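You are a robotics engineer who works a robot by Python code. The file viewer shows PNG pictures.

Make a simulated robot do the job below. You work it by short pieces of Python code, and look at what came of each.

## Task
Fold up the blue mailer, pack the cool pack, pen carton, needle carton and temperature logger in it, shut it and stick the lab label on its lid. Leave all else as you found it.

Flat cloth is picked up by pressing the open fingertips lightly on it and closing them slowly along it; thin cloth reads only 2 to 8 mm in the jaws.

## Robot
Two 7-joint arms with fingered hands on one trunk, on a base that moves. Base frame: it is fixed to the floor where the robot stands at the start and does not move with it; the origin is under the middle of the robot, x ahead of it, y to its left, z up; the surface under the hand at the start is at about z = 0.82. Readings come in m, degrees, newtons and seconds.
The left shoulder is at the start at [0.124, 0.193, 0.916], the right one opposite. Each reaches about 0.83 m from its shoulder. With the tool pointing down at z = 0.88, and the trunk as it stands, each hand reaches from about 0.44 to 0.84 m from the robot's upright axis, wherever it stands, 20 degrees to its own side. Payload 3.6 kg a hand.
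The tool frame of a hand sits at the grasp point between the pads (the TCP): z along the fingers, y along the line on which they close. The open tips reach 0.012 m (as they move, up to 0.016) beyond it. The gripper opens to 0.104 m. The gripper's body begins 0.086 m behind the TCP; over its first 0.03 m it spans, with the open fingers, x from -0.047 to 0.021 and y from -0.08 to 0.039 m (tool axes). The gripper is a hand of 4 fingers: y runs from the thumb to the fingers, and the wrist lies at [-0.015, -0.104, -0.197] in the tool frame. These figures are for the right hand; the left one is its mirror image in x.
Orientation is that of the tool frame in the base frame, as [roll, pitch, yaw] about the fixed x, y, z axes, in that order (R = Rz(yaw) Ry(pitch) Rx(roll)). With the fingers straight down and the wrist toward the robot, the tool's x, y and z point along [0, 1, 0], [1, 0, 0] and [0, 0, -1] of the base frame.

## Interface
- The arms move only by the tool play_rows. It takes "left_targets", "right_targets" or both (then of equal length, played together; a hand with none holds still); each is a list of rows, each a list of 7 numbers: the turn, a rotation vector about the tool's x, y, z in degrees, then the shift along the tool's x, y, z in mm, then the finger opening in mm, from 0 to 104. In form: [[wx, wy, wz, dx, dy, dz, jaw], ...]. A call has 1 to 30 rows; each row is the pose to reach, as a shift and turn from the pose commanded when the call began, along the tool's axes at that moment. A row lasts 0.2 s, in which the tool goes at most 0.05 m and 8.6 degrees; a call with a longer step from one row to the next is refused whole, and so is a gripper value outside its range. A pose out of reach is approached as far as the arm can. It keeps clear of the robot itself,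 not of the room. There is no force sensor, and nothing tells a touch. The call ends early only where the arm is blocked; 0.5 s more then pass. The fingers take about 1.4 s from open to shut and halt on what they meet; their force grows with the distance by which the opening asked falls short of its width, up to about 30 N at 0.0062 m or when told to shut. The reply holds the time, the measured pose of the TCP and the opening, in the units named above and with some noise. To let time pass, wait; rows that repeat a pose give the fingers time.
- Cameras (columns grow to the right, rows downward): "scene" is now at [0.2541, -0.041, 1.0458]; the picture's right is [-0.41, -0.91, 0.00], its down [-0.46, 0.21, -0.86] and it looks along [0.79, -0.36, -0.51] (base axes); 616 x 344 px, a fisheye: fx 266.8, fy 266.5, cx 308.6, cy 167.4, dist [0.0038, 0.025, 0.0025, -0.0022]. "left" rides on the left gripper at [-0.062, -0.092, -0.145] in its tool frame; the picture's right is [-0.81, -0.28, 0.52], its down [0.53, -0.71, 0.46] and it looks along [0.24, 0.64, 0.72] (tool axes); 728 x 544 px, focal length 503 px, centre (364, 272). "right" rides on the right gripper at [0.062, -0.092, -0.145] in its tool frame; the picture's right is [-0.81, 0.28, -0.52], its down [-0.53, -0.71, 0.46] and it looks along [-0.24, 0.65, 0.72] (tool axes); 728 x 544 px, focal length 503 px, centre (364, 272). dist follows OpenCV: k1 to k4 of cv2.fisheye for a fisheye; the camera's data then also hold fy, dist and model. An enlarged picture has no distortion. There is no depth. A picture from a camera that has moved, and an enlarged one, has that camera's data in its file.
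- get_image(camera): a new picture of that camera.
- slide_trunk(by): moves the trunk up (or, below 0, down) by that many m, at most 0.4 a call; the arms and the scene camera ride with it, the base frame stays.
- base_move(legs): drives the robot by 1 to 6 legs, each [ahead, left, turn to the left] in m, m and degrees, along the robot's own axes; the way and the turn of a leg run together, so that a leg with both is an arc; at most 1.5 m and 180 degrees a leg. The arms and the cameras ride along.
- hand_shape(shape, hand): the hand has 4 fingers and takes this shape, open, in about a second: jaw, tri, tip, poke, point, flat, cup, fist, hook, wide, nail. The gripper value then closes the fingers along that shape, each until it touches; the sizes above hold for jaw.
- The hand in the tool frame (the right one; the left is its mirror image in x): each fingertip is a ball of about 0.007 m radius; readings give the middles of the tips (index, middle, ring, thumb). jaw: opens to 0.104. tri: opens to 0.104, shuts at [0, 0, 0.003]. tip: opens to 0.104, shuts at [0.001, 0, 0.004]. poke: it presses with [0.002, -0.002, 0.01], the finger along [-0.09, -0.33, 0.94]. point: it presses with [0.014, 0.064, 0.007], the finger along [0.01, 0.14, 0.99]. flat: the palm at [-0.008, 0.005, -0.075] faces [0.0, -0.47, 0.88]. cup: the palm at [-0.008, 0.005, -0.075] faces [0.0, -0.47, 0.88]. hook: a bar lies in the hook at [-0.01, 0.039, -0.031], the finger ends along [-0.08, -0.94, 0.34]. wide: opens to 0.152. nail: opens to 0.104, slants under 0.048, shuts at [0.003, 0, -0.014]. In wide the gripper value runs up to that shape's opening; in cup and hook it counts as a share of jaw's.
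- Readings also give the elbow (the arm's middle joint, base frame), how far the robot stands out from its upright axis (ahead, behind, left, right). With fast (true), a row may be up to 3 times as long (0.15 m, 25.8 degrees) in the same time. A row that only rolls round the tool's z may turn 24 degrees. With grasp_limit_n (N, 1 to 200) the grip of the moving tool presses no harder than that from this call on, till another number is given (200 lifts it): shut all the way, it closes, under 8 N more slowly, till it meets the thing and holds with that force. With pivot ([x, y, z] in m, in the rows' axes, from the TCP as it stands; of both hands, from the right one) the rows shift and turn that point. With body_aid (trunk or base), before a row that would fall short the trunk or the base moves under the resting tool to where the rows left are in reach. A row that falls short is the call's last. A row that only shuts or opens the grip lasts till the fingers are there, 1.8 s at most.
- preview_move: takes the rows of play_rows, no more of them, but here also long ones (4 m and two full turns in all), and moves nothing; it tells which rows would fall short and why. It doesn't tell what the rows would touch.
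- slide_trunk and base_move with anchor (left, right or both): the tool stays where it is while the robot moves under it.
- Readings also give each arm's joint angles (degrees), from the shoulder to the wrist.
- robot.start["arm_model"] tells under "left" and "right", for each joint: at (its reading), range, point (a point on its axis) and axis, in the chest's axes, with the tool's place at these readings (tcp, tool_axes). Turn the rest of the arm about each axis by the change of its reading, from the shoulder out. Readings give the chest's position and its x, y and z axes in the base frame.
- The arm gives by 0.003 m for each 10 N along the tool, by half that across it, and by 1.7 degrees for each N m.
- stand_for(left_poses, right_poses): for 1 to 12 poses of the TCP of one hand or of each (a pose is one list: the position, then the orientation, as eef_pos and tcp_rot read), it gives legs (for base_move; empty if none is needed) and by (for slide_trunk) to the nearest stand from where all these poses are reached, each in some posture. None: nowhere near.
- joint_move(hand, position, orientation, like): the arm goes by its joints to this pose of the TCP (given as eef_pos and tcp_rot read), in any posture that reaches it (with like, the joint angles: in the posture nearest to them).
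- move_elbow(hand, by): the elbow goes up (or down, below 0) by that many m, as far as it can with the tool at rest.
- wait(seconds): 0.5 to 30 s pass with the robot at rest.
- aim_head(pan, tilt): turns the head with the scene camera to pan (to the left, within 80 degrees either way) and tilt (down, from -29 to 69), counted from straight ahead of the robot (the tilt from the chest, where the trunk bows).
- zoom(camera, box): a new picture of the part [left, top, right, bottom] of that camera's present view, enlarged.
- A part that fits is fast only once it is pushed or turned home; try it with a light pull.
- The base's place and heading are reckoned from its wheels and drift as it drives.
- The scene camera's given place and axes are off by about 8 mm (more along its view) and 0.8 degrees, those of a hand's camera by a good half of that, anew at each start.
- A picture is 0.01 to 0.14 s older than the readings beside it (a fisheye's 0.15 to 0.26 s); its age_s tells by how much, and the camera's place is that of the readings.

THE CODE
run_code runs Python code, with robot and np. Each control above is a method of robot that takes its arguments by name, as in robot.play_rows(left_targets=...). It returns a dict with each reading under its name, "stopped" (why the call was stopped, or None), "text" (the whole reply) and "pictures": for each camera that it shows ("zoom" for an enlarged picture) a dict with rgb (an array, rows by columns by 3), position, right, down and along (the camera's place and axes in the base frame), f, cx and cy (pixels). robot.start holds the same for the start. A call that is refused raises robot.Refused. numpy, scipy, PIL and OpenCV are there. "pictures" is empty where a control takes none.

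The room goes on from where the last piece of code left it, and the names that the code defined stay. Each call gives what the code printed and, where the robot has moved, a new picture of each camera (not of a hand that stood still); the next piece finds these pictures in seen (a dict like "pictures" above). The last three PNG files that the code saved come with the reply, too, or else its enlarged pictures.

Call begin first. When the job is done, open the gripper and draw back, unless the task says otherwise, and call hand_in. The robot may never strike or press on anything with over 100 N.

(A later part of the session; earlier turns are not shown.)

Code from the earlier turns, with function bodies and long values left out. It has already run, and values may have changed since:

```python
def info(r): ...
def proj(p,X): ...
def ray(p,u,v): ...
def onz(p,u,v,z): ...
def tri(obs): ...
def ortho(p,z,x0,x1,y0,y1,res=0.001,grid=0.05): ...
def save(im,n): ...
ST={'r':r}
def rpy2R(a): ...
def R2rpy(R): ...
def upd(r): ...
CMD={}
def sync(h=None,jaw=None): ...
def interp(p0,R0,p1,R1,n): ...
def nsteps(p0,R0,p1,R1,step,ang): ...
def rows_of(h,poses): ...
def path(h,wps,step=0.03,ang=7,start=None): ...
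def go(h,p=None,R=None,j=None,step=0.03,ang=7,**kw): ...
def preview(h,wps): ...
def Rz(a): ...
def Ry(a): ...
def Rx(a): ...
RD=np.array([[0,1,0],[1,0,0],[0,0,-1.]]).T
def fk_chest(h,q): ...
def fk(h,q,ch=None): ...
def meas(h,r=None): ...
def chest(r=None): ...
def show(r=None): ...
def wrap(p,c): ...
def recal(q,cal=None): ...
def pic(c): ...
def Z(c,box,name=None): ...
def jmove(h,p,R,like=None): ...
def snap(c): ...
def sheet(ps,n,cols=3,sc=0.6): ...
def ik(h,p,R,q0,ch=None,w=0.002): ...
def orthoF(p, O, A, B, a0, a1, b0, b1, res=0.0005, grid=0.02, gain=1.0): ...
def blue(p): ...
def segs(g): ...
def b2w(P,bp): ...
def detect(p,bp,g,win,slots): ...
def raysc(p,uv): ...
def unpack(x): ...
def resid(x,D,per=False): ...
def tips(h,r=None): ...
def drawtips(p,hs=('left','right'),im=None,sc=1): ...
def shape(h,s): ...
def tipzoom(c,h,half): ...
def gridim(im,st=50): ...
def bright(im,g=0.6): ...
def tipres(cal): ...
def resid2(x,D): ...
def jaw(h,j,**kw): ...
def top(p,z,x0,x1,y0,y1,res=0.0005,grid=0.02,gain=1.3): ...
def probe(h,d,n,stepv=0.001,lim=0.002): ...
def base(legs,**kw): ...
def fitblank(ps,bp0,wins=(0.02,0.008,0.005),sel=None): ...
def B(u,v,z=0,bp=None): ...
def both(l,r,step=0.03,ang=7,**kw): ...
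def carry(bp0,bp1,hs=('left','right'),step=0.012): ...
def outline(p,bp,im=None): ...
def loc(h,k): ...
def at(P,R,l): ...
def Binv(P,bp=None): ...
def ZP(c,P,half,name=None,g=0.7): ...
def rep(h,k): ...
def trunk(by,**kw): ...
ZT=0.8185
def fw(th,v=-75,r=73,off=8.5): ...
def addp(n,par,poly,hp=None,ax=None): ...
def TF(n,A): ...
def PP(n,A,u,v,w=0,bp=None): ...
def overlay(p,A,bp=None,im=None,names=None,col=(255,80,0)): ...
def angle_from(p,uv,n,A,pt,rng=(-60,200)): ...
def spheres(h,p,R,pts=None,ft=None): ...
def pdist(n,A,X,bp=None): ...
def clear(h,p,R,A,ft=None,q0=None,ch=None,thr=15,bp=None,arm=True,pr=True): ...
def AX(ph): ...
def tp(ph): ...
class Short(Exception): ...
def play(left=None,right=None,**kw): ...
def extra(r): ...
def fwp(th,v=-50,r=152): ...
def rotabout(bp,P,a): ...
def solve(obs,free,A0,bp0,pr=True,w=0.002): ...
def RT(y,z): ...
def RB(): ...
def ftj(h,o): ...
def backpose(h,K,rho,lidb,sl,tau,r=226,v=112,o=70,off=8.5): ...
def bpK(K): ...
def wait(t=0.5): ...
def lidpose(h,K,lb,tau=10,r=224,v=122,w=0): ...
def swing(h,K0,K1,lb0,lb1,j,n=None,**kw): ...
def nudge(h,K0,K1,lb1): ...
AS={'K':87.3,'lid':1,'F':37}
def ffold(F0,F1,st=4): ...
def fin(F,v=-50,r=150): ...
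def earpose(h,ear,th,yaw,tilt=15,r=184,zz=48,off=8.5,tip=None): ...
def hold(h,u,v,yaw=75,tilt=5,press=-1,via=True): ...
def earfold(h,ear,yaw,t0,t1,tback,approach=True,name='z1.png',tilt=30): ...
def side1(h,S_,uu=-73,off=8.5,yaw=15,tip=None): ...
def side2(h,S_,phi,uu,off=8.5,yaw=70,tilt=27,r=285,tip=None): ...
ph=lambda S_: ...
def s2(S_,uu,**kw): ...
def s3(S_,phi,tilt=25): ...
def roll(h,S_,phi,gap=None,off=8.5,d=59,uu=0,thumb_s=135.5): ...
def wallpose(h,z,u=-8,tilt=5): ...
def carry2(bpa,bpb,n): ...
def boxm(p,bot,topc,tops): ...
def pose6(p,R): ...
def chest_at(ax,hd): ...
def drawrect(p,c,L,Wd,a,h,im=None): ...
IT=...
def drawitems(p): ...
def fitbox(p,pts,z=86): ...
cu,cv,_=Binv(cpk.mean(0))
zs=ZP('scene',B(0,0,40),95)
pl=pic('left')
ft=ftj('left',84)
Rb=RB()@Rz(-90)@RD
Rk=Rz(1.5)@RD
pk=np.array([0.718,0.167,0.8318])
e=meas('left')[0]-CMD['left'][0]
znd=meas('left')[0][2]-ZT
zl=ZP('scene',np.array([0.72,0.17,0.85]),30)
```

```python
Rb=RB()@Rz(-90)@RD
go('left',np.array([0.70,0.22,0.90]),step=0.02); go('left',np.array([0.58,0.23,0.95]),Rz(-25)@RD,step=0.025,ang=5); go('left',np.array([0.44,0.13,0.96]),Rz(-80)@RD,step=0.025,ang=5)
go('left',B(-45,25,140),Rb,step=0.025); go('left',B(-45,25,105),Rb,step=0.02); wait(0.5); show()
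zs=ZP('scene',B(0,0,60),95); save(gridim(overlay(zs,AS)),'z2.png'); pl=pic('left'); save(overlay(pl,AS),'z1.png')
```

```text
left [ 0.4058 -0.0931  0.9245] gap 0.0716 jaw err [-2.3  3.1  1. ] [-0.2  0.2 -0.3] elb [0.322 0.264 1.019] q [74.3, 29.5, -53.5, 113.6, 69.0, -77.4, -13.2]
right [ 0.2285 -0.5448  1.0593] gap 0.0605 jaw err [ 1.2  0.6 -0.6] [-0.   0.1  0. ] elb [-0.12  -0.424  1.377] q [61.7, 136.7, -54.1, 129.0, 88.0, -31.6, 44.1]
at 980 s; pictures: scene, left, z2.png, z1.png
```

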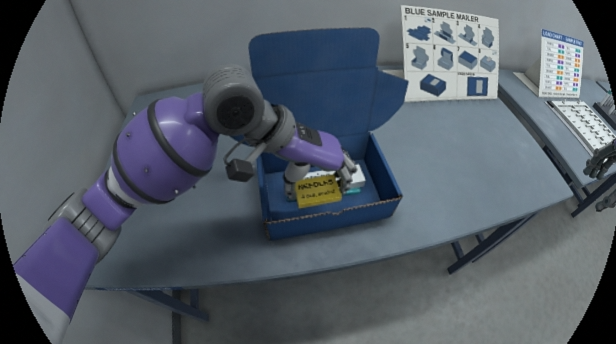

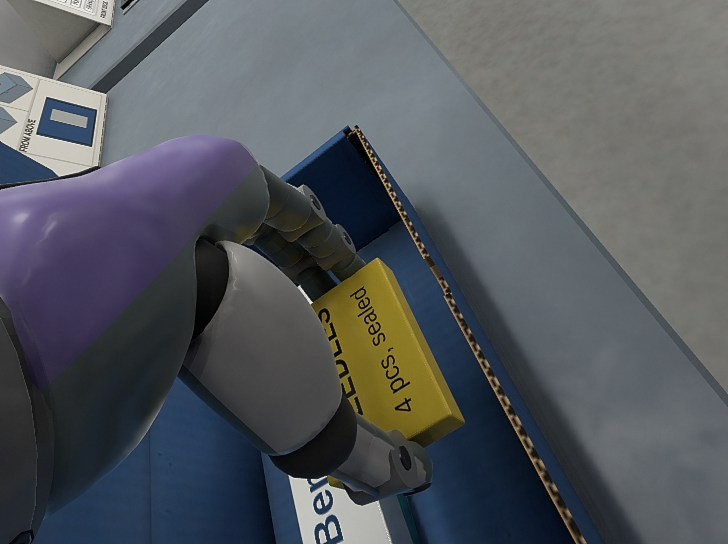

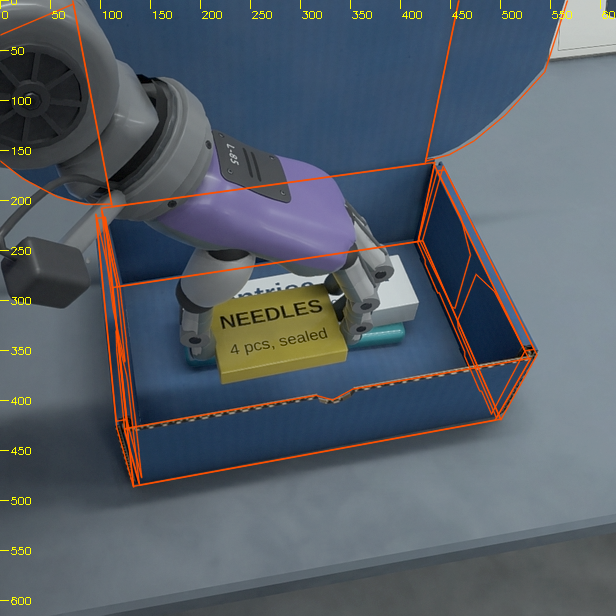

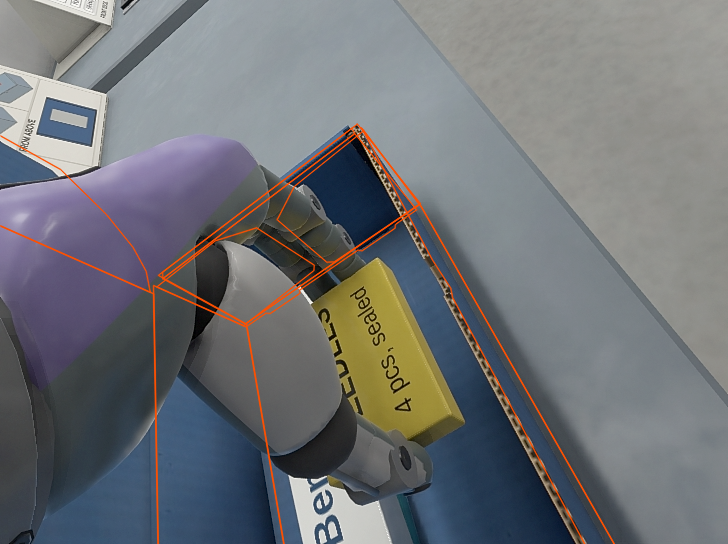

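```python
sync('left'); CMD['left'][2]=0
go('left',B(-44,25,45),Rb,step=0.015); wait(0.3); e=meas('left')[0]-CMD['left'][0]; print(e)
go('left',B(-44,25,26)-e*[1,1,0],step=0.01); wait(0.3); rep('left',2)
for zz in (20,17.5,15.5):
    go('left',B(-44,25,zz)-e*[1,1,0]); wait(0.25); d=meas('left')[0]-CMD['left'][0]; print(zz,(d*1000).round(1),Binv(meas('left')[0]).round(1))
    if d[2]-e[2]>0.0015: break
```

```text
[0.0013 0.0015 0.0008]
tip [-16.7 -16.2  27.4] err [1.7 1.8 1.2] [ 0.0268  0.0416 -0.0003]
20 [ 0.7  1.2 -0.3] [-44.6  24.7  19.7]
17.5 [ 2.2  1.5 -0.3] [-43.1  25.   17.2]
15.5 [3.  0.7 2. ] [-42.4  24.1  17.5]
at 987 s; pictures: scene, left
```

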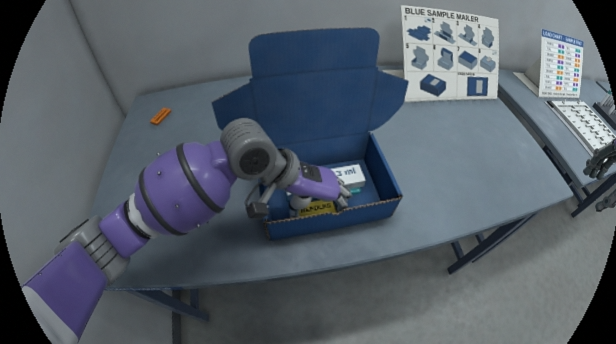

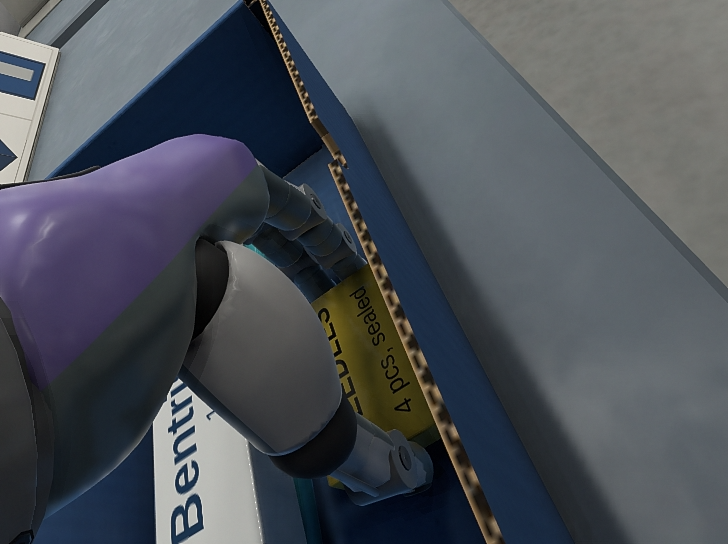

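```python
go('left',CMD['left'][0]+[0,0,0.0015]); jaw('left',86); wait(0.4)
go('left',B(-45,25,50),step=0.012); go('left',B(-45,25,135),step=0.02); go('left',np.array([0.44,0.13,0.97]),Rz(-80)@RD); go('left',np.array([0.56,0.23,0.95]),Rz(0)@RD,ang=6)
shape('left','nail'); wait(0.7); jaw('left',46); sync('left'); show()
zs=ZP('scene',B(0,0,40),95); save(gridim(overlay(zs,AS)),'z2.png')
Rl=Rz(59)@RD
for ax,hd in (((0.12,-0.03),-9),((0.14,-0.03),-9),((0.16,-0.03),-9)):
    ch=chest_at(ax,hd); print(ax)
    for p,R in ((np.array([0.812,0.315,0.85]),Rl),(np.array([0.812,0.315,0.811]),Rl)):
        q,e,a,pts=ik('left',p,R,ST['r']['left_joint angles'],ch); print('  ',q.round(0),round(e*1000),'elb',pts[3].round(2))
```

```text
left [0.5622 0.2318 0.9517] gap 0.0415 nail err [0. 0. 0.] [0. 0. 0.] elb [0.235 0.418 1.081] q [61.5, 62.3, -31.1, 112.0, 46.2, -78.0, 42.8]
right [ 0.2285 -0.5448  1.0594] gap 0.0605 jaw err [ 1.2  0.6 -0.5] [-0.   0.1  0. ] elb [-0.117 -0.425  1.376] q [61.5, 136.4, -54.3, 129.0, 87.3, -31.5, 44.7]
(0.12, -0.03)
   [ 78.  37. -41.  57.  17. -82.  76.] 0 elb [0.46 0.29 1.05]
   [ 77.  34. -42.  51.  16. -76.  78.] 0 elb [0.46 0.28 1.04]
(0.14, -0.03)
   [ 74.  40. -39.  66.  17. -86.  78.] 0 elb [0.46 0.3  1.05]
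   [ 72.  38. -40.  60.  16. -80.  80.] 0 elb [0.46 0.29 1.03]
(0.16, -0.03)
   [ 69.  43. -37.  73.  18. -89.  80.] 0 elb [0.47 0.32 1.04]
   [ 68.  41. -38.  68.  16. -83.  81.] 0 elb [0.47 0.31 1.03]
at 1000 s; pictures: scene, left, z2.png
```

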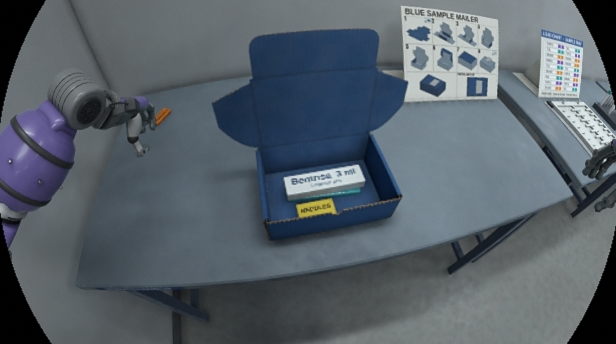

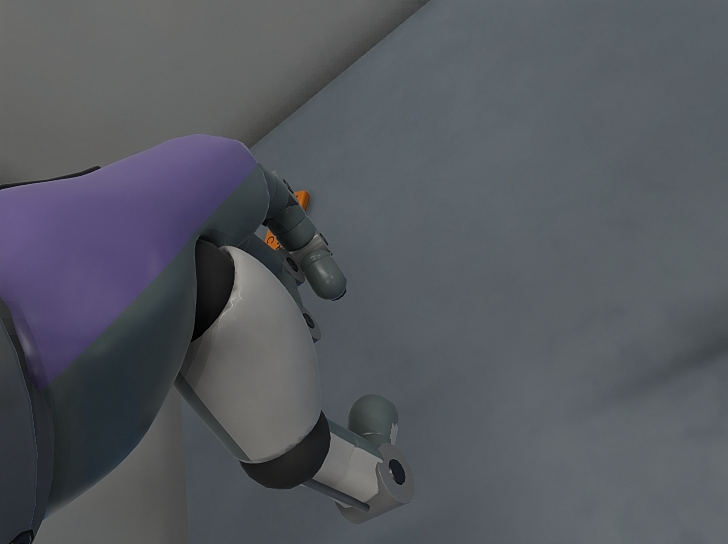

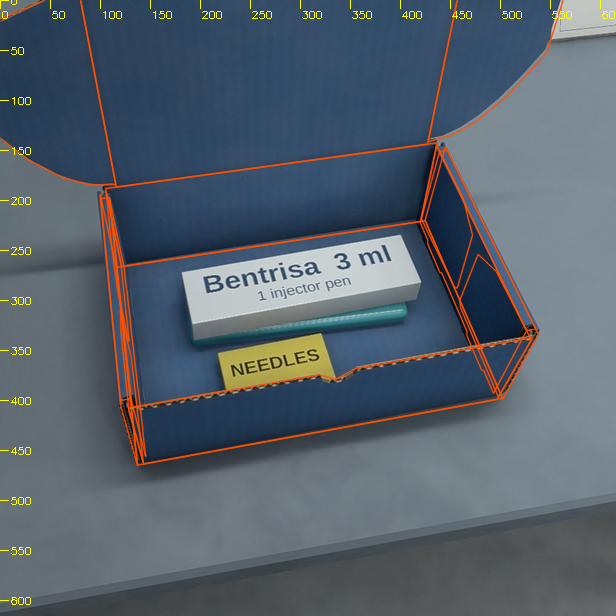

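```python
base([[0.13,0.005,0]]); upd(robot.aim_head(pan=25,tilt=45))
IT.pop('ndl'); IT['log'][0]=(0.809,0.318); IT['log'][3]=-30
go('left',np.array([0.78,0.28,0.90]),Rz(35)@RD,j=46); go('left',np.array([0.809,0.318,0.855]),Rz(60)@RD,step=0.02); wait(0.5); show()
pl=pic('left'); save(gridim(drawitems(pl)),'z1.png'); print(ST['r']['left_fingertips'])
```

```text
robot [ 0.1151 -0.0284  0.    ] -8.500000000000002 None [0.598, 0.26, 0.539, 0.552]
left [0.8092 0.3182 0.8577] gap 0.0444 nail err [0.2 0.2 2.7] [-0.1 -0.  -0.2] elb [0.458 0.28  1.051] q [77.6, 34.8, -35.8, 56.1, 13.0, -83.6, 74.0]
right [ 0.3565 -0.559   1.0596] gap 0.0605 jaw err [-0.4  0.1  0.3] [0. 0. 0.] elb [ 0.012 -0.44   1.374] q [61.5, 136.4, -54.3, 129.0, 87.3, -31.5, 44.7]
[[-0.001, 0.0292, -0.0136], [0.0093, -0.0037, -0.047], [0.0252, -0.0062, -0.0548], [-0.0018, -0.0312, -0.0144]]
at 1007 s; pictures: scene, right, left, z1.png
```

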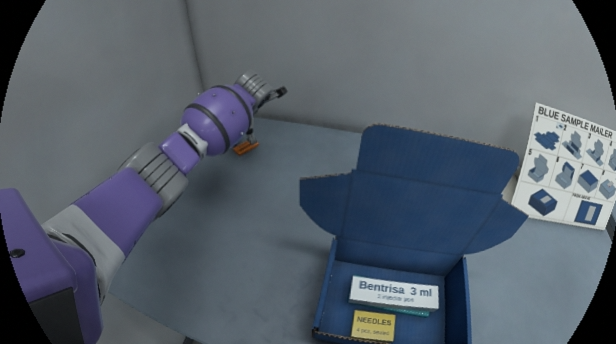

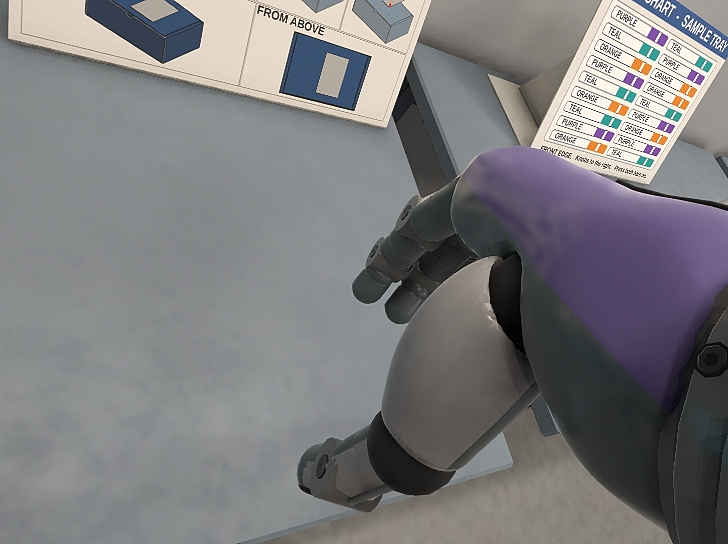

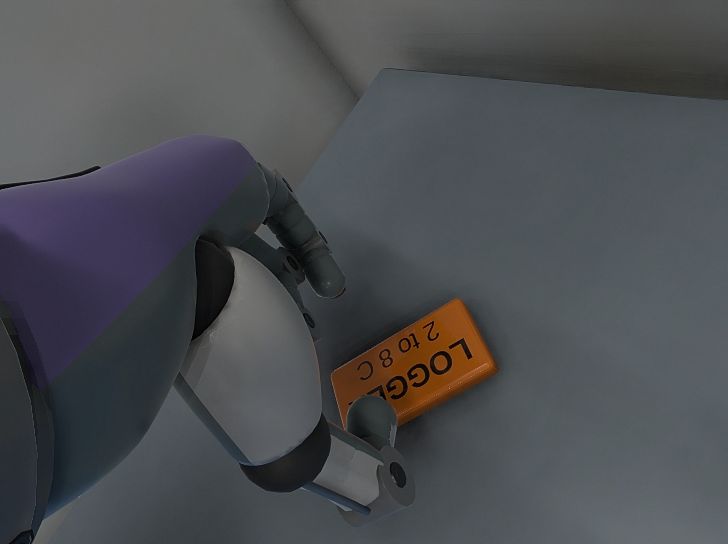

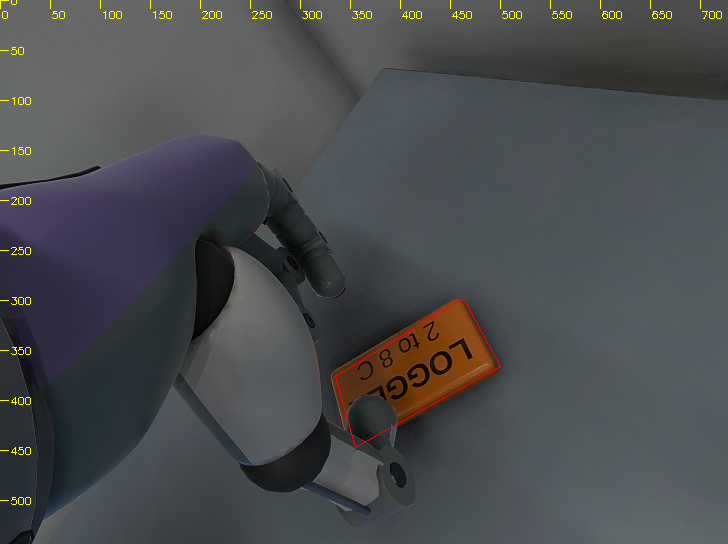

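```python
sync('left'); Rl=Rz(60)@RD; c=np.array([0.8075,0.3195,0]); m=(loc('left',0)+loc('left',3))/2; pc=c-Rl@m*[1,1,0]
go('left',pc+[0,0,0.826],Rl,j=46,step=0.012); wait(0.25); e=meas('left')[0]-CMD['left'][0]; print(e)
for zz in (0.818,0.815,0.8135,0.812,0.8105):
    go('left',pc+[0,0,zz]-e); wait(0.25); d=meas('left')[0]-CMD['left'][0]; print(zz,(d*1000).round(1),(tips('left')[:,2]-ZT).round(4))
    if d[2]-e[2]>0.001: break
jaw('left',0,grasp_limit_n=5); wait(0.4); show(); zlg=meas('left')[0][2]-ZT; print(zlg,(tips('left')[:,2]-ZT).round(4))
go('left',CMD['left'][0]+[0,0,0.024],step=0.008); wait(0.4); show()
zl=ZP('scene',np.array([0.807,0.32,0.845]),30); save(zl['rgb'],'z1.png')
```

```text
[-0.0004 -0.0005 -0.0027]
0.818 [-2.7  0.1 -1.5] [0.0143 0.0477 0.0555 0.0152]
left [0.8058 0.3211 0.82  ] gap 0.0307 nail err [-1.3 -0.4 -0.7] [-0.1 -0.1 -0.2] elb [0.454 0.278 1.041] q [75.6, 33.1, -35.9, 51.4, 11.6, -78.1, 75.3]
right [ 0.3574 -0.5601  1.0601] gap 0.0605 jaw err [ 0.4 -0.9  0.8] [ 0.1 -0.1  0. ] elb [ 0.009 -0.44   1.375] q [61.4, 136.4, -54.3, 129.0, 87.3, -31.5, 44.7]
0.0014999999999998348 [0.0154 0.0563 0.0642 0.0157]
left [0.8065 0.3216 0.8425] gap 0.0303 nail err [-0.7  0.1 -2.2] [-0.1 -0.  -0.2] elb [0.455 0.284 1.051] q [76.9, 34.9, -37.2, 54.7, 13.7, -81.4, 75.1]
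right [ 0.3576 -0.5599  1.0601] gap 0.0605 jaw err [ 0.7 -0.8  0.8] [0. 0. 0.] elb [ 0.009 -0.44   1.375] q [61.3, 136.3, -54.4, 129.0, 86.9, -31.4, 45.0]
at 1013 s; pictures: scene, left, z1.png
```

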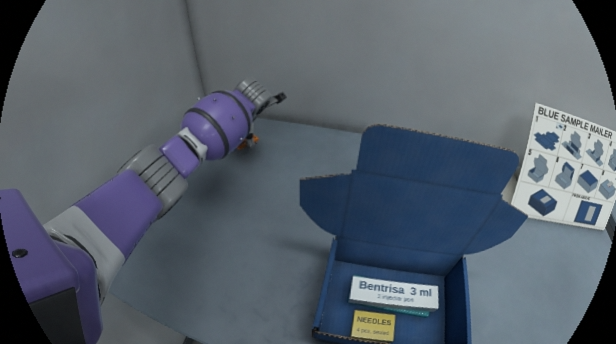

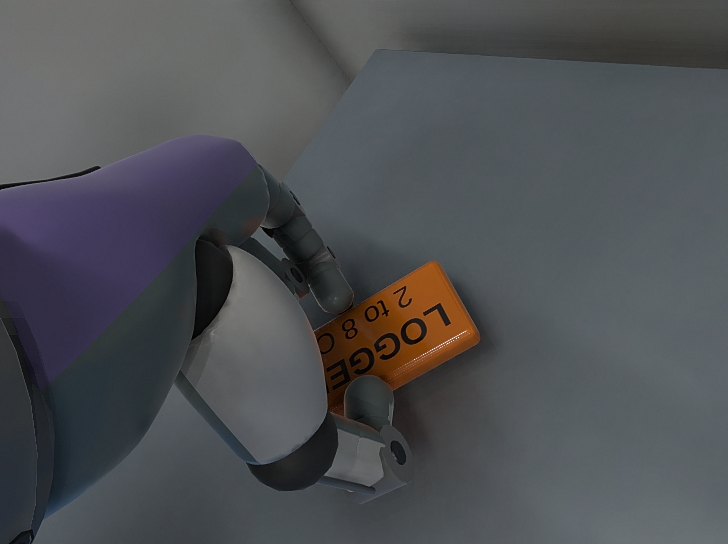

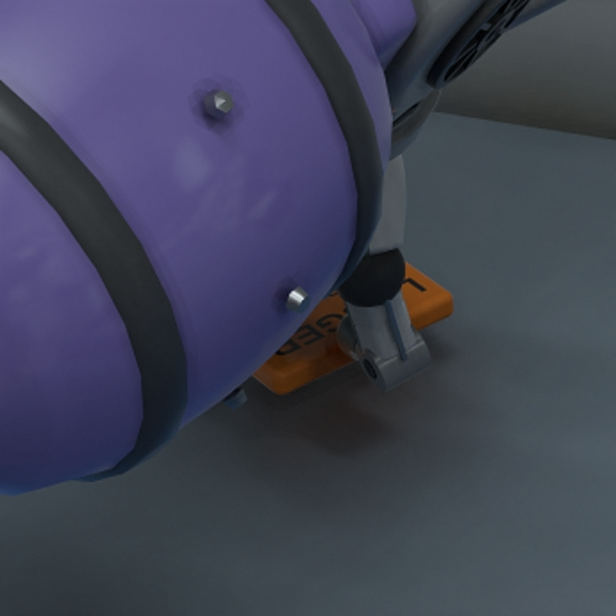

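```python
z=Z('left',[280,230,500,440],'z2.png')
go('left',CMD['left'][0]-[0,0,0.0235],step=0.006); wait(0.3); jaw('left',44); wait(0.3)
p0=CMD['left'][0].copy()
for dz in (0,0.002,0.004,0.006,0.008):
    go('left',p0-[0,0,dz]); wait(0.3); d=meas('left')[0]-CMD['left'][0]; print(dz,(d*1000).round(1),(tips('left')[:,2]-ZT).round(4),ST['r']['left_finger_gap'])
    if d[2]>0.0008: break
```

```text
0 [-1.5 -0.7 -2.9] [0.0137 0.0472 0.0553 0.0147] 0.0431
0.002 [-0.4  0.1 -1.8] [0.0128 0.0463 0.0544 0.0139] 0.0431
0.004 [-2.5 -0.4 -2. ] [0.0106 0.0441 0.0522 0.0117] 0.0431
0.006 [-1.5 -2.1 -2. ] [0.0086 0.0421 0.0502 0.0098] 0.0435
0.008 [-1.6 -2.1 -0.3] [0.0084 0.0418 0.0498 0.0088] 0.0436
at 1021 s; pictures: scene, left, z2.png
```

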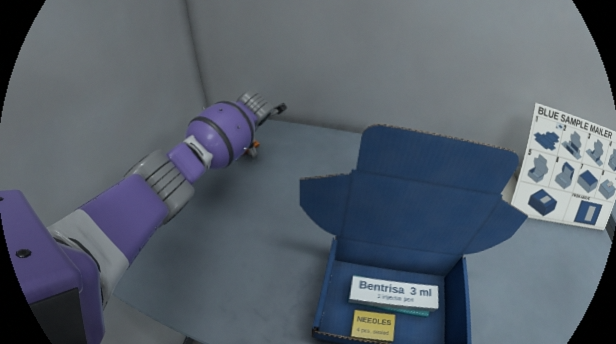

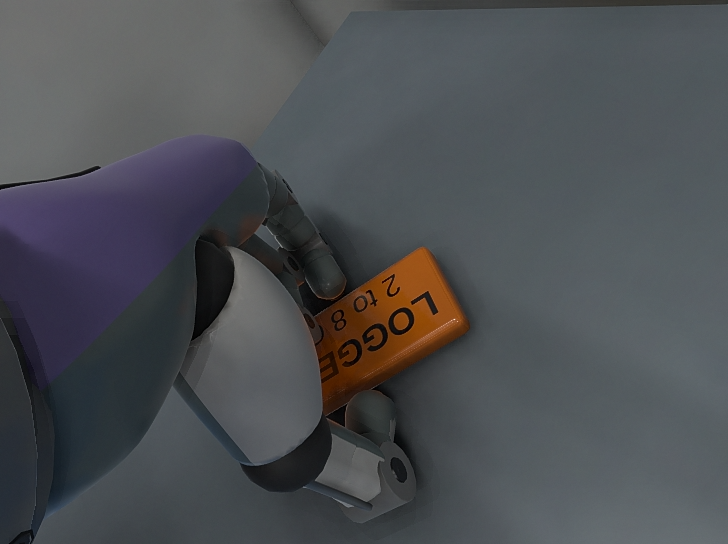

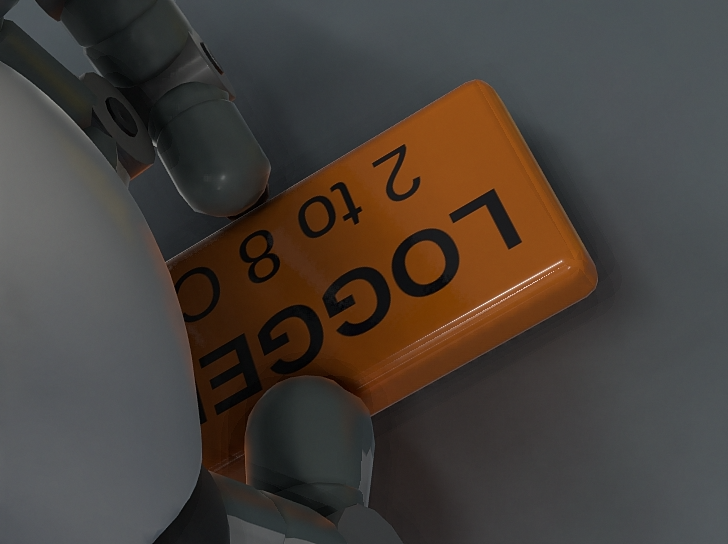

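```python
go('left',CMD['left'][0]+[0,0,0.001]); jaw('left',0,grasp_limit_n=6); wait(0.4); zlg=meas('left')[0][2]-ZT; print(zlg,(tips('left')[:,2]-ZT).round(4),ST['r']['left_finger_gap'])
go('left',CMD['left'][0]+[0,0,0.028],step=0.008); wait(0.4); show(); print(ST['r']['left_fingertips'])
z=Z('left',[280,210,500,440],'z2.png'); zl=ZP('scene',np.array([0.807,0.32,0.845]),30); save(zl['rgb'],'z1.png')
```

```text
-0.005400000000000071 [0.009  0.0462 0.0535 0.0091] 0.0326
left [0.8054 0.322  0.8393] gap 0.0312 nail err [-1.7  0.4 -2.9] [-0.1 -0.  -0.2] elb [0.452 0.28  1.047] q [76.5, 34.5, -36.4, 54.3, 13.0, -81.0, 74.9]
right [ 0.3576 -0.5599  1.0602] gap 0.0605 jaw err [ 0.7 -0.8  0.9] [0. 0. 0.] elb [ 0.009 -0.44   1.375] q [61.3, 136.3, -54.4, 129.0, 86.9, -31.4, 45.0]
[[-0.0021, 0.0218, -0.0144], [0.0087, -0.0027, -0.0575], [0.0259, -0.005, -0.0649], [-0.0012, -0.024, -0.0153]]
at 1024 s; pictures: scene, left, z2.png, z1.png
```

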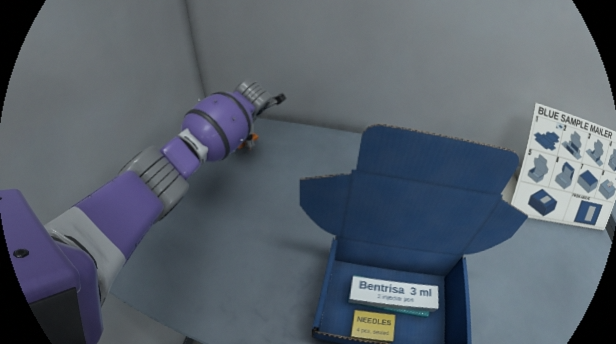

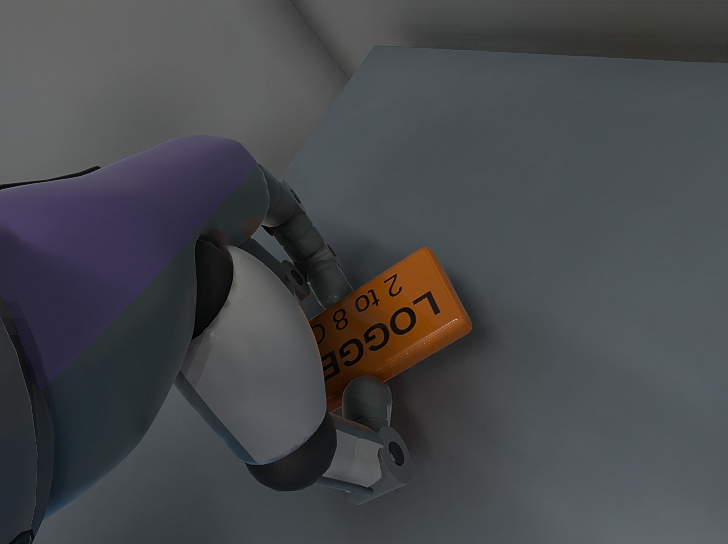

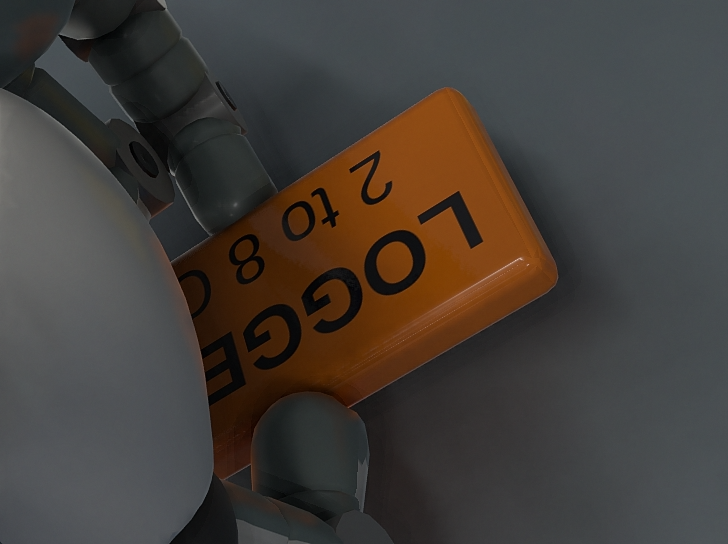

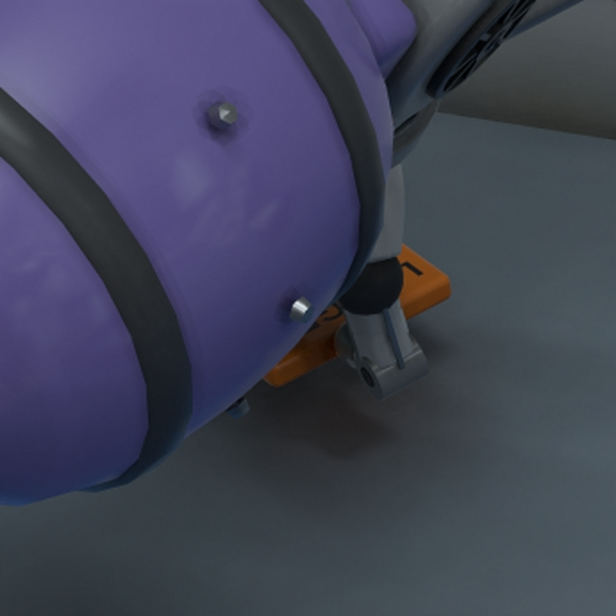

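```python
go('left',np.array([0.78,0.28,0.87]),Rz(35)@RD,step=0.02,ang=5); go('left',np.array([0.70,0.215,0.92]),RD,step=0.02,ang=5)
base([[-0.13,-0.015,0]]); CMD['left'][2]=0; upd(robot.aim_head(pan=0,tilt=52)); wait(0.6); show()
zs=ZP('scene',B(0,0,50),100); save(gridim(overlay(zs,AS)),'z1.png'); save(gridim(zs['rgb']),'z2.png')
```

```text
robot [-0.0071 -0.0203  0.    ] -8.799999999999999 None [0.602, 0.26, 0.532, 0.552]
left [0.5742 0.2171 0.917 ] gap 0.0311 nail err [ 0.4 -0.9 -1.2] [0. 0. 0.] elb [0.237 0.399 1.068] q [59.2, 59.9, -32.8, 108.0, 43.1, -73.4, 42.5]
right [ 0.2292 -0.5542  1.0594] gap 0.0605 jaw err [ 0.8 -0.2 -0.5] [-0.   0.1  0. ] elb [-0.116 -0.435  1.381] q [61.5, 136.4, -54.3, 129.0, 87.3, -31.5, 44.7]
at 1031 s; pictures: scene, right, left, z1.png, z2.png
```

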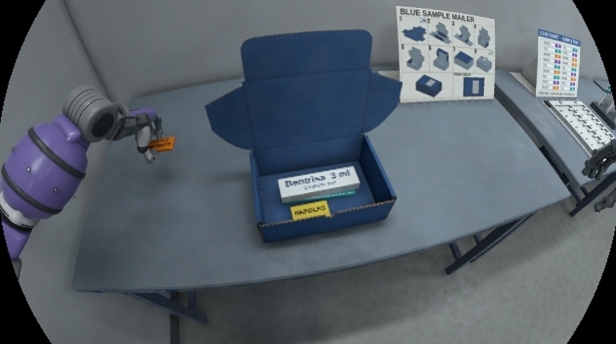

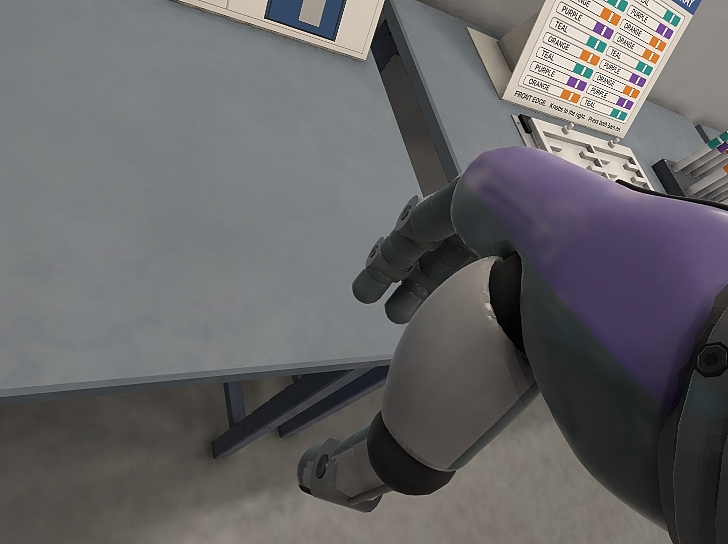

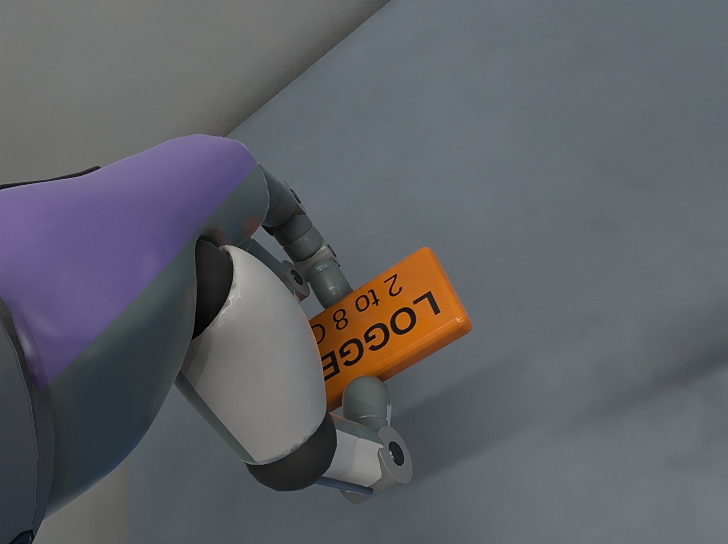

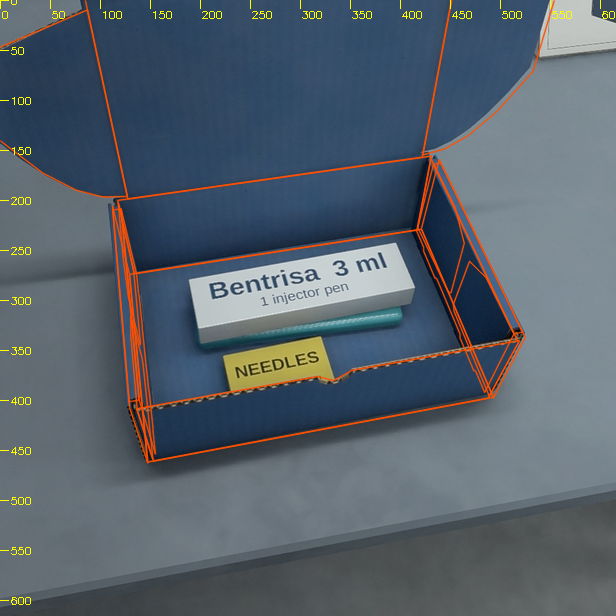

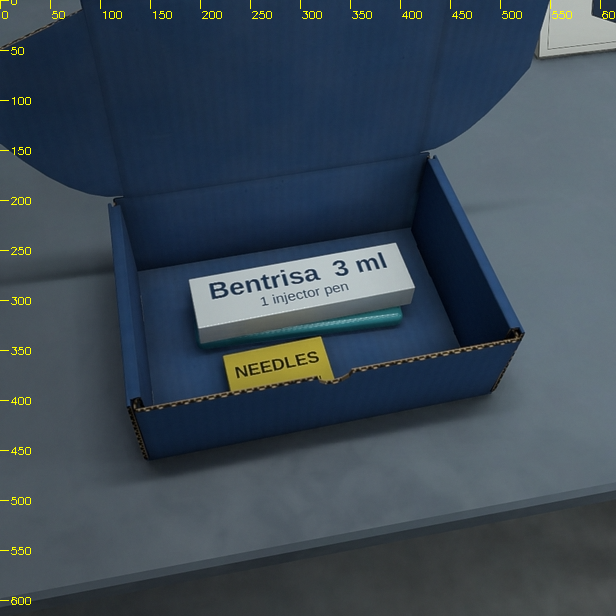

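```python
BP=fitbox(zs,[(127,404),(525,333),(436,156),(108,205)],z=85)
pt=np.array([onz(zs,*q,ZT+0.038) for q in ((199,328),(415,287),(396,243),(189,279))]); print([Binv(x).round(1) for x in pt]); pu,pv,_=Binv(pt.mean(0)); print(pu,pv)
Rb=RB()@Rz(1)@RD; uu=min(pu-2,20)
clear('left',B(uu,0,33),Rb,AS,ST['r']['left_fingertips'],thr=20)
for p in (np.array([0.47,0.20,0.95]),B(0,130,130),B(5,5,125),B(uu-3,5,85)): go('left',p,Rb,step=0.025)
wait(0.3); sync('left'); CMD['left'][2]=0; go('left',B(uu,5,48),Rb,step=0.012); wait(0.5); show(); rep('left',0)
pl=pic('left'); save(overlay(pl,AS),'z1.png'); zs=ZP('scene',B(20,0,50),60); save(zs['rgb'],'z2.png')
```

```text
c [ 0.4544 -0.1187  0.9063] size 0.1629 0.2527 a 1.88
[array([-4.9, 75.7, 38. ]), array([ -1.7, -88.7,  38. ]), array([ 41.9, -87.8,  38. ]), array([39.8, 76.9, 38. ])]
18.792228277259365 -5.974720777238056
('q', [65, 11, -61, 104, 4, -102, 71], 'e 0 0.0', 'elb', [0.3, 0.16, 0.96]) {'f0/K': 10, 'f0/lid': 16}
left [ 0.4728 -0.109   0.8676] gap 0.031 nail err [1.8 4.1 1.1] [ 0.1  0.1 -0.1] elb [0.328 0.178 0.999] q [73.8, 15.3, -68.5, 106.5, 14.3, -102.9, 79.1]
right [ 0.2292 -0.5541  1.0593] gap 0.0605 jaw err [ 0.8 -0.1 -0.6] [-0.   0.1  0. ] elb [-0.117 -0.432  1.375] q [61.4, 136.4, -54.3, 129.0, 87.1, -31.4, 44.8]
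tip [40.6  7.2 63.5] err [1.9 4.  1.1] [-0.0021  0.0218 -0.0144]
at 1040 s; pictures: scene, left, z1.png, z2.png
```

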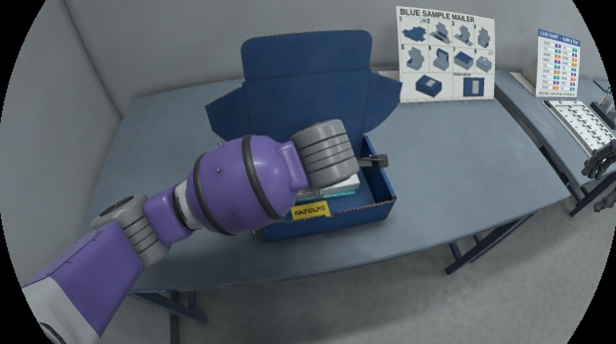

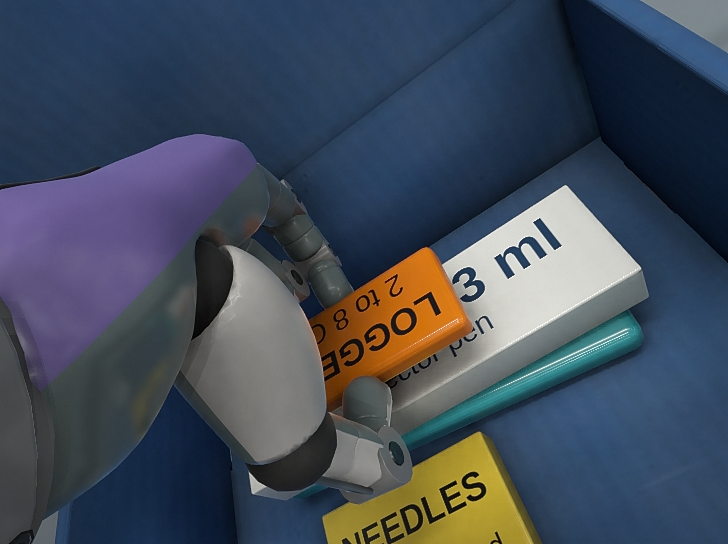

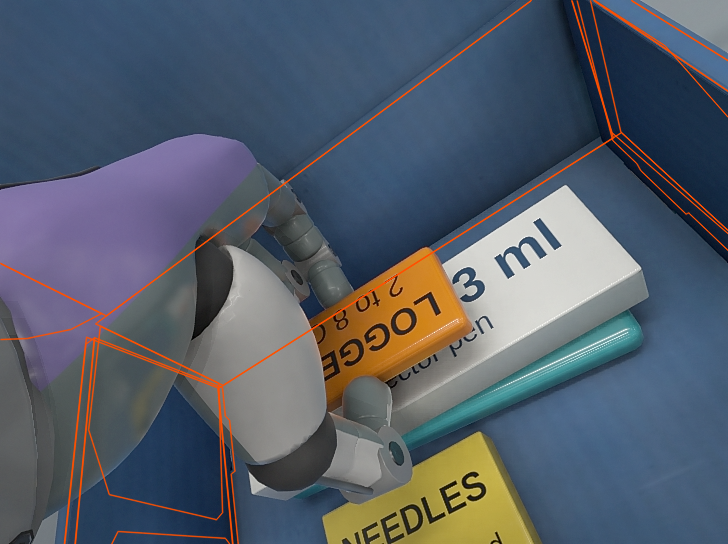

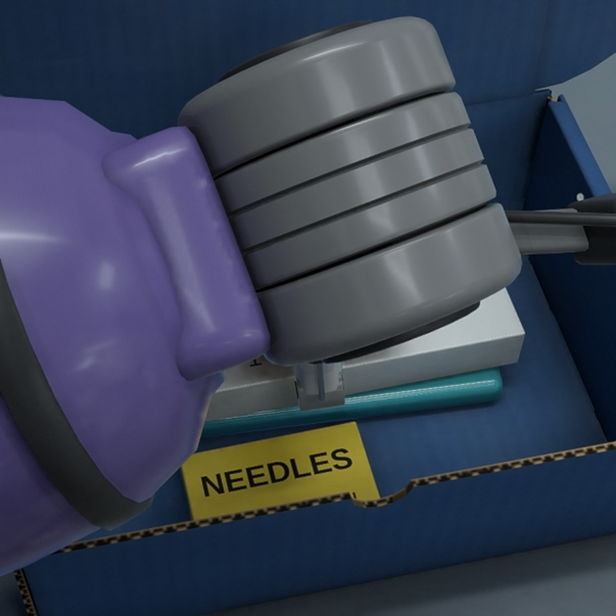

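```python
q_=[Binv(onz(pl,*q,ZT+0.038)).round(1) for q in ((568,185),(641,266),(252,484))]; print(q_)
uc=(q_[0][0]+q_[1][0])/2-1; e=meas('left')[0]-CMD['left'][0]; print(uc,e)
uu=min(uc+1,22)
for zz in (40,36,34,32.5,31):
    go('left',B(uu,5,zz)-e); wait(0.3); d=meas('left')[0]-CMD['left'][0]; print(zz,(d*1000).round(1),Binv(meas('left')[0]).round(1),ST['r']['left_finger_gap'])
    if d[2]-e[2]>0.002: break
```

```text
[array([ 44.1, -86.8,  38. ]), array([  0.5, -87.6,  38. ]), array([-0.2, 79.7, 38. ])]
21.3 [0.0018 0.0041 0.0011]
40 [1.7 2.  0.4] [21.8  2.9 39.3] 0.031
36 [2.  1.4 2.1] [22.1  2.3 37. ] 0.031
34 [1.8 2.3 1.2] [21.9  3.3 34.1] 0.031
32.5 [1.8 0.7 1.8] [21.9  1.6 33.2] 0.0311
31 [2.  0.6 3. ] [22.1  1.5 32.9] 0.0315
at 1045 s; pictures: scene, left
```

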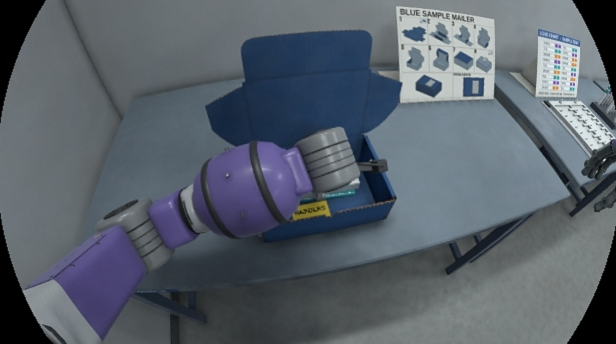

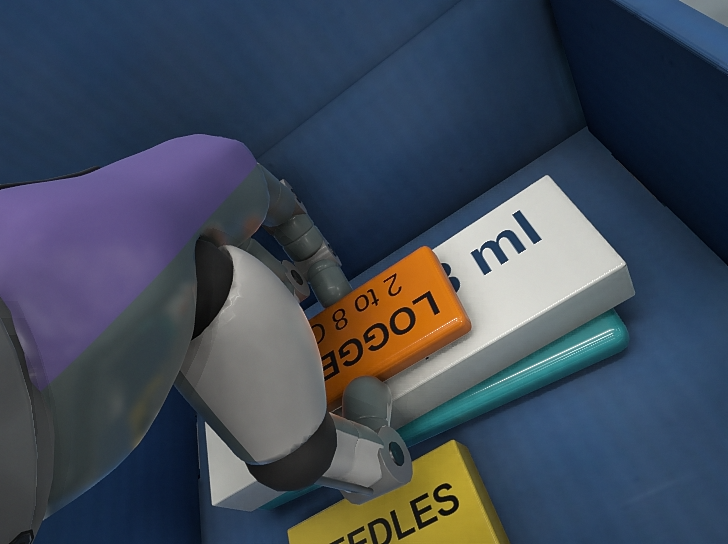

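```python
go('left',CMD['left'][0]+[0,0,0.0025]); jaw('left',45); wait(0.4)
go('left',CMD['left'][0]+[-0.001,0,0.025],step=0.008); go('left',B(5,10,125),step=0.02); go('left',B(0,140,140)); go('left',np.array([0.47,0.22,0.97])); wait(0.6)
zs=ZP('scene',B(0,0,50),100); save(zs['rgb'],'z2.png'); show()
```

```text
left [0.4706 0.2205 0.9697] gap 0.0444 nail err [ 0.6  0.5 -0.3] [ 0.1  0.  -0.2] elb [0.186 0.457 1.172] q [72.0, 84.3, -50.9, 133.5, 51.0, -71.9, 65.0]
right [ 0.2292 -0.5542  1.0593] gap 0.0605 jaw err [ 0.8 -0.2 -0.6] [-0.   0.1  0. ] elb [-0.117 -0.433  1.379] q [61.4, 136.4, -54.3, 129.0, 87.1, -31.4, 44.8]
at 1054 s; pictures: scene, left, z2.png
```

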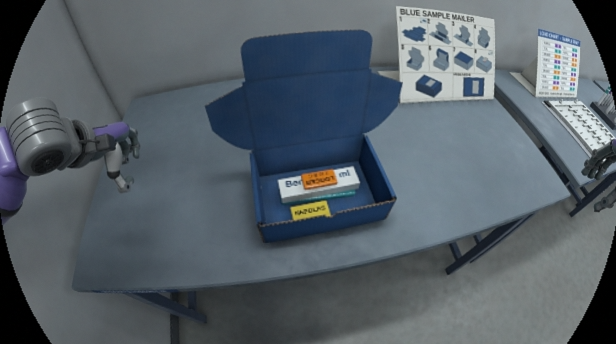

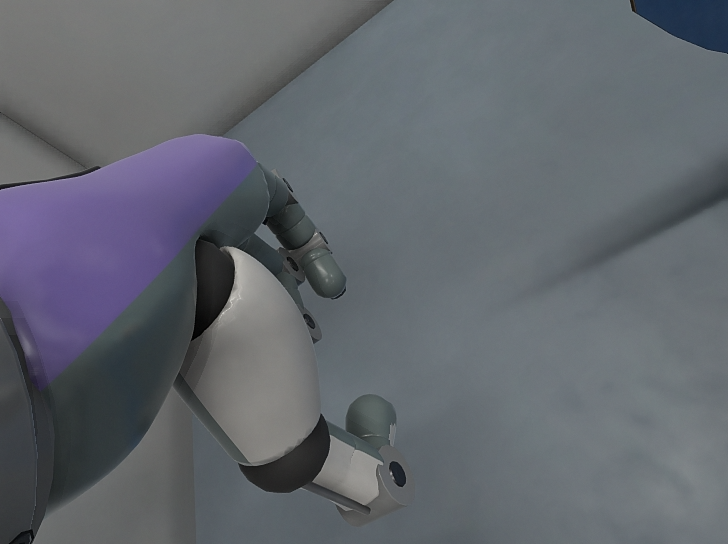

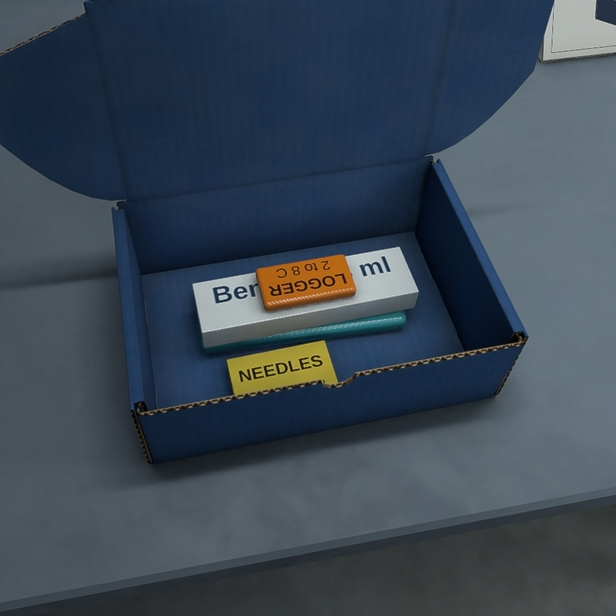

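```python
def tuckpose(h,T,A0=None,lag=0,r=390,vv=None):
    A={**(AS if A0 is None else A0),'T':T}; rho=A['K']+A['lid']+T   # 90 = tuck upright
    vv=(-8 if h=='right' else 8) if vv is None else vv
    R=RB()@Ry(-(rho-90-lag))@RD
    return at(PP('T',A,r,vv,-1.4),R,np.array([0,0,0.003])),R,A
def wingpose(h,th,A0=None,yaw=68,tilt=38,uu=262,r=168,off=10,tip=None):
    s=1 if h=='left' else -1; n='WL' if s>0 else 'WR'; A={**(AS if A0 is None else A0),n:th}
    R=RB()@Rz(-s*yaw)@Ry(-tilt)@RD
    tip=np.array([-s*0.014,0.064,0.0]) if tip is None else tip
    return at(PP(n,A,uu,s*r,-off),R,tip),R,A
for n in ('T','WL','WR'): AS.setdefault(n,0)
print(PP('T',{**AS,'T':90},390,0,0),PP('WL',{**AS,'WL':90},262,168,0),PP('WR',{**AS,'WR':90},262,-168,0),PP('lid',AS,300,0,-10),PP('lid',AS,300,0,0))
ch=chest_at((-0.03,-0.135),1.9); qn=[65,35,-30,100,45,-85,20]
for T,lag in ((0,-15),(35,0),(72,12),(106,22)):
    p,R,A=tuckpose('right',T,lag=lag); print('T',T,Binv(p).round(0),end=' '); clear('right',p,R,A,ftj('right',3),q0=qn,ch=ch,thr=15)
for th in (-10,30,60,93):
    p,R,A=wingpose('left',th,{**AS,'T':72}); print('W',th,end=' '); clear('left',p,R,A,None,q0=qn,ch=ch,thr=15)
```

```text
[ 0.4877 -0.1176  1.0665] [ 0.4921 -0.0029  1.0037] [ 0.4996 -0.2317  1.0037] [ 0.5618 -0.1151  1.0372] [ 0.5518 -0.1154  1.0379]
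T 0 [105.  -8. 312.] ('q', [95, 7, -42, 99, 20, -109, 45], 'e 0 0.0', 'elb', [0.34, -0.34, 1.11]) {'f0/T': 1, 'f1/T': 1, 'f2/T': 1, 'th/T': -1}
T 35 [ 65.  -8. 303.] ('q', [81, 11, -46, 122, -2, -105, 47], 'e 0 0.0', 'elb', [0.31, -0.35, 1.04]) {'f0/T': 1, 'f1/T': 1, 'f2/T': 2, 'th/T': -1}
T 72 [ 36.  -8. 271.] ('q', [58, 15, -54, 131, -40, -81, 50], 'e 0 0.0', 'elb', [0.22, -0.38, 0.95]) {'f0/T': 1, 'f1/T': 1, 'f2/T': 3, 'th/T': -1}
T 106 [ 31.  -8. 232.] ('q', [62, 26, -77, 116, -75, -79, 87], 'e 0 0.0', 'elb', [0.22, -0.43, 0.97]) {'f0/T': 1, 'f1/T': 0, 'f2/T': 3, 'th/T': -2}
W -10 ('q', [64, 25, 6, 65, 90, -89, -72], 'e 0 0.0', 'elb', [0.22, 0.2, 0.99]) {}
W 30 ('q', [56, 26, 10, 78, 92, -89, -67], 'e 0 0.0', 'elb', [0.19, 0.2, 0.97]) {}
W 60 ('q', [50, 25, 11, 86, 92, -88, -63], 'e 0 0.0', 'elb', [0.17, 0.2, 0.96]) {}
W 93 ('q', [47, 24, 9, 93, 91, -85, -59], 'e 0 0.0', 'elb', [0.15, 0.19, 0.94]) {}
at 1054 s; pictures: none, as the robot has not moved
```

```python
upd(robot.move_elbow(hand='left',by=-0.15)); upd(robot.move_elbow(hand='right',by=-0.2)); sync(); show()
base([[-0.01,-0.06,0],[0,0,10.7],[-0.006,-0.056,0]]); upd(robot.aim_head(pan=0,tilt=42)); wait(0.6); show()
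zs=ZP('scene',B(30,0,150),150); save(gridim(overlay(zs,AS)),'z1.png'); zb=ZP('scene',B(0,0,50),100); save(gridim(zb['rgb']),'z2.png')
```

```text
left [0.4705 0.2204 0.9697] gap 0.0444 nail err [0. 0. 0.] [0. 0. 0.] elb [0.179 0.403 1.024] q [35.3, 54.5, 1.8, 133.6, 41.9, -96.5, 42.2]
right [ 0.2292 -0.554   1.0594] gap 0.0605 jaw err [0. 0. 0.] [0. 0. 0.] elb [-0.143 -0.49   1.178] q [125.7, 119.2, -83.0, 129.0, 74.6, -74.9, 36.2]
robot [-0.0307 -0.1395  0.    ] 2.1999999999999993 None [0.504, 0.26, 0.526, 0.564]
left [0.3935 0.192  0.9696] gap 0.0444 nail err [-0.   0.3 -0.2] [-0.   0.1  0. ] elb [0.077 0.312 1.025] q [35.3, 54.5, 1.8, 133.6, 41.9, -96.5, 42.2]
right [ 0.3034 -0.6153  1.0584] gap 0.0605 jaw err [0.1 0.3 0.2] [0. 0. 0.] elb [-0.077 -0.618  1.179] q [125.6, 119.2, -82.9, 129.0, 74.6, -74.9, 36.2]
at 1063 s; pictures: scene, right, left, z1.png, z2.png
```

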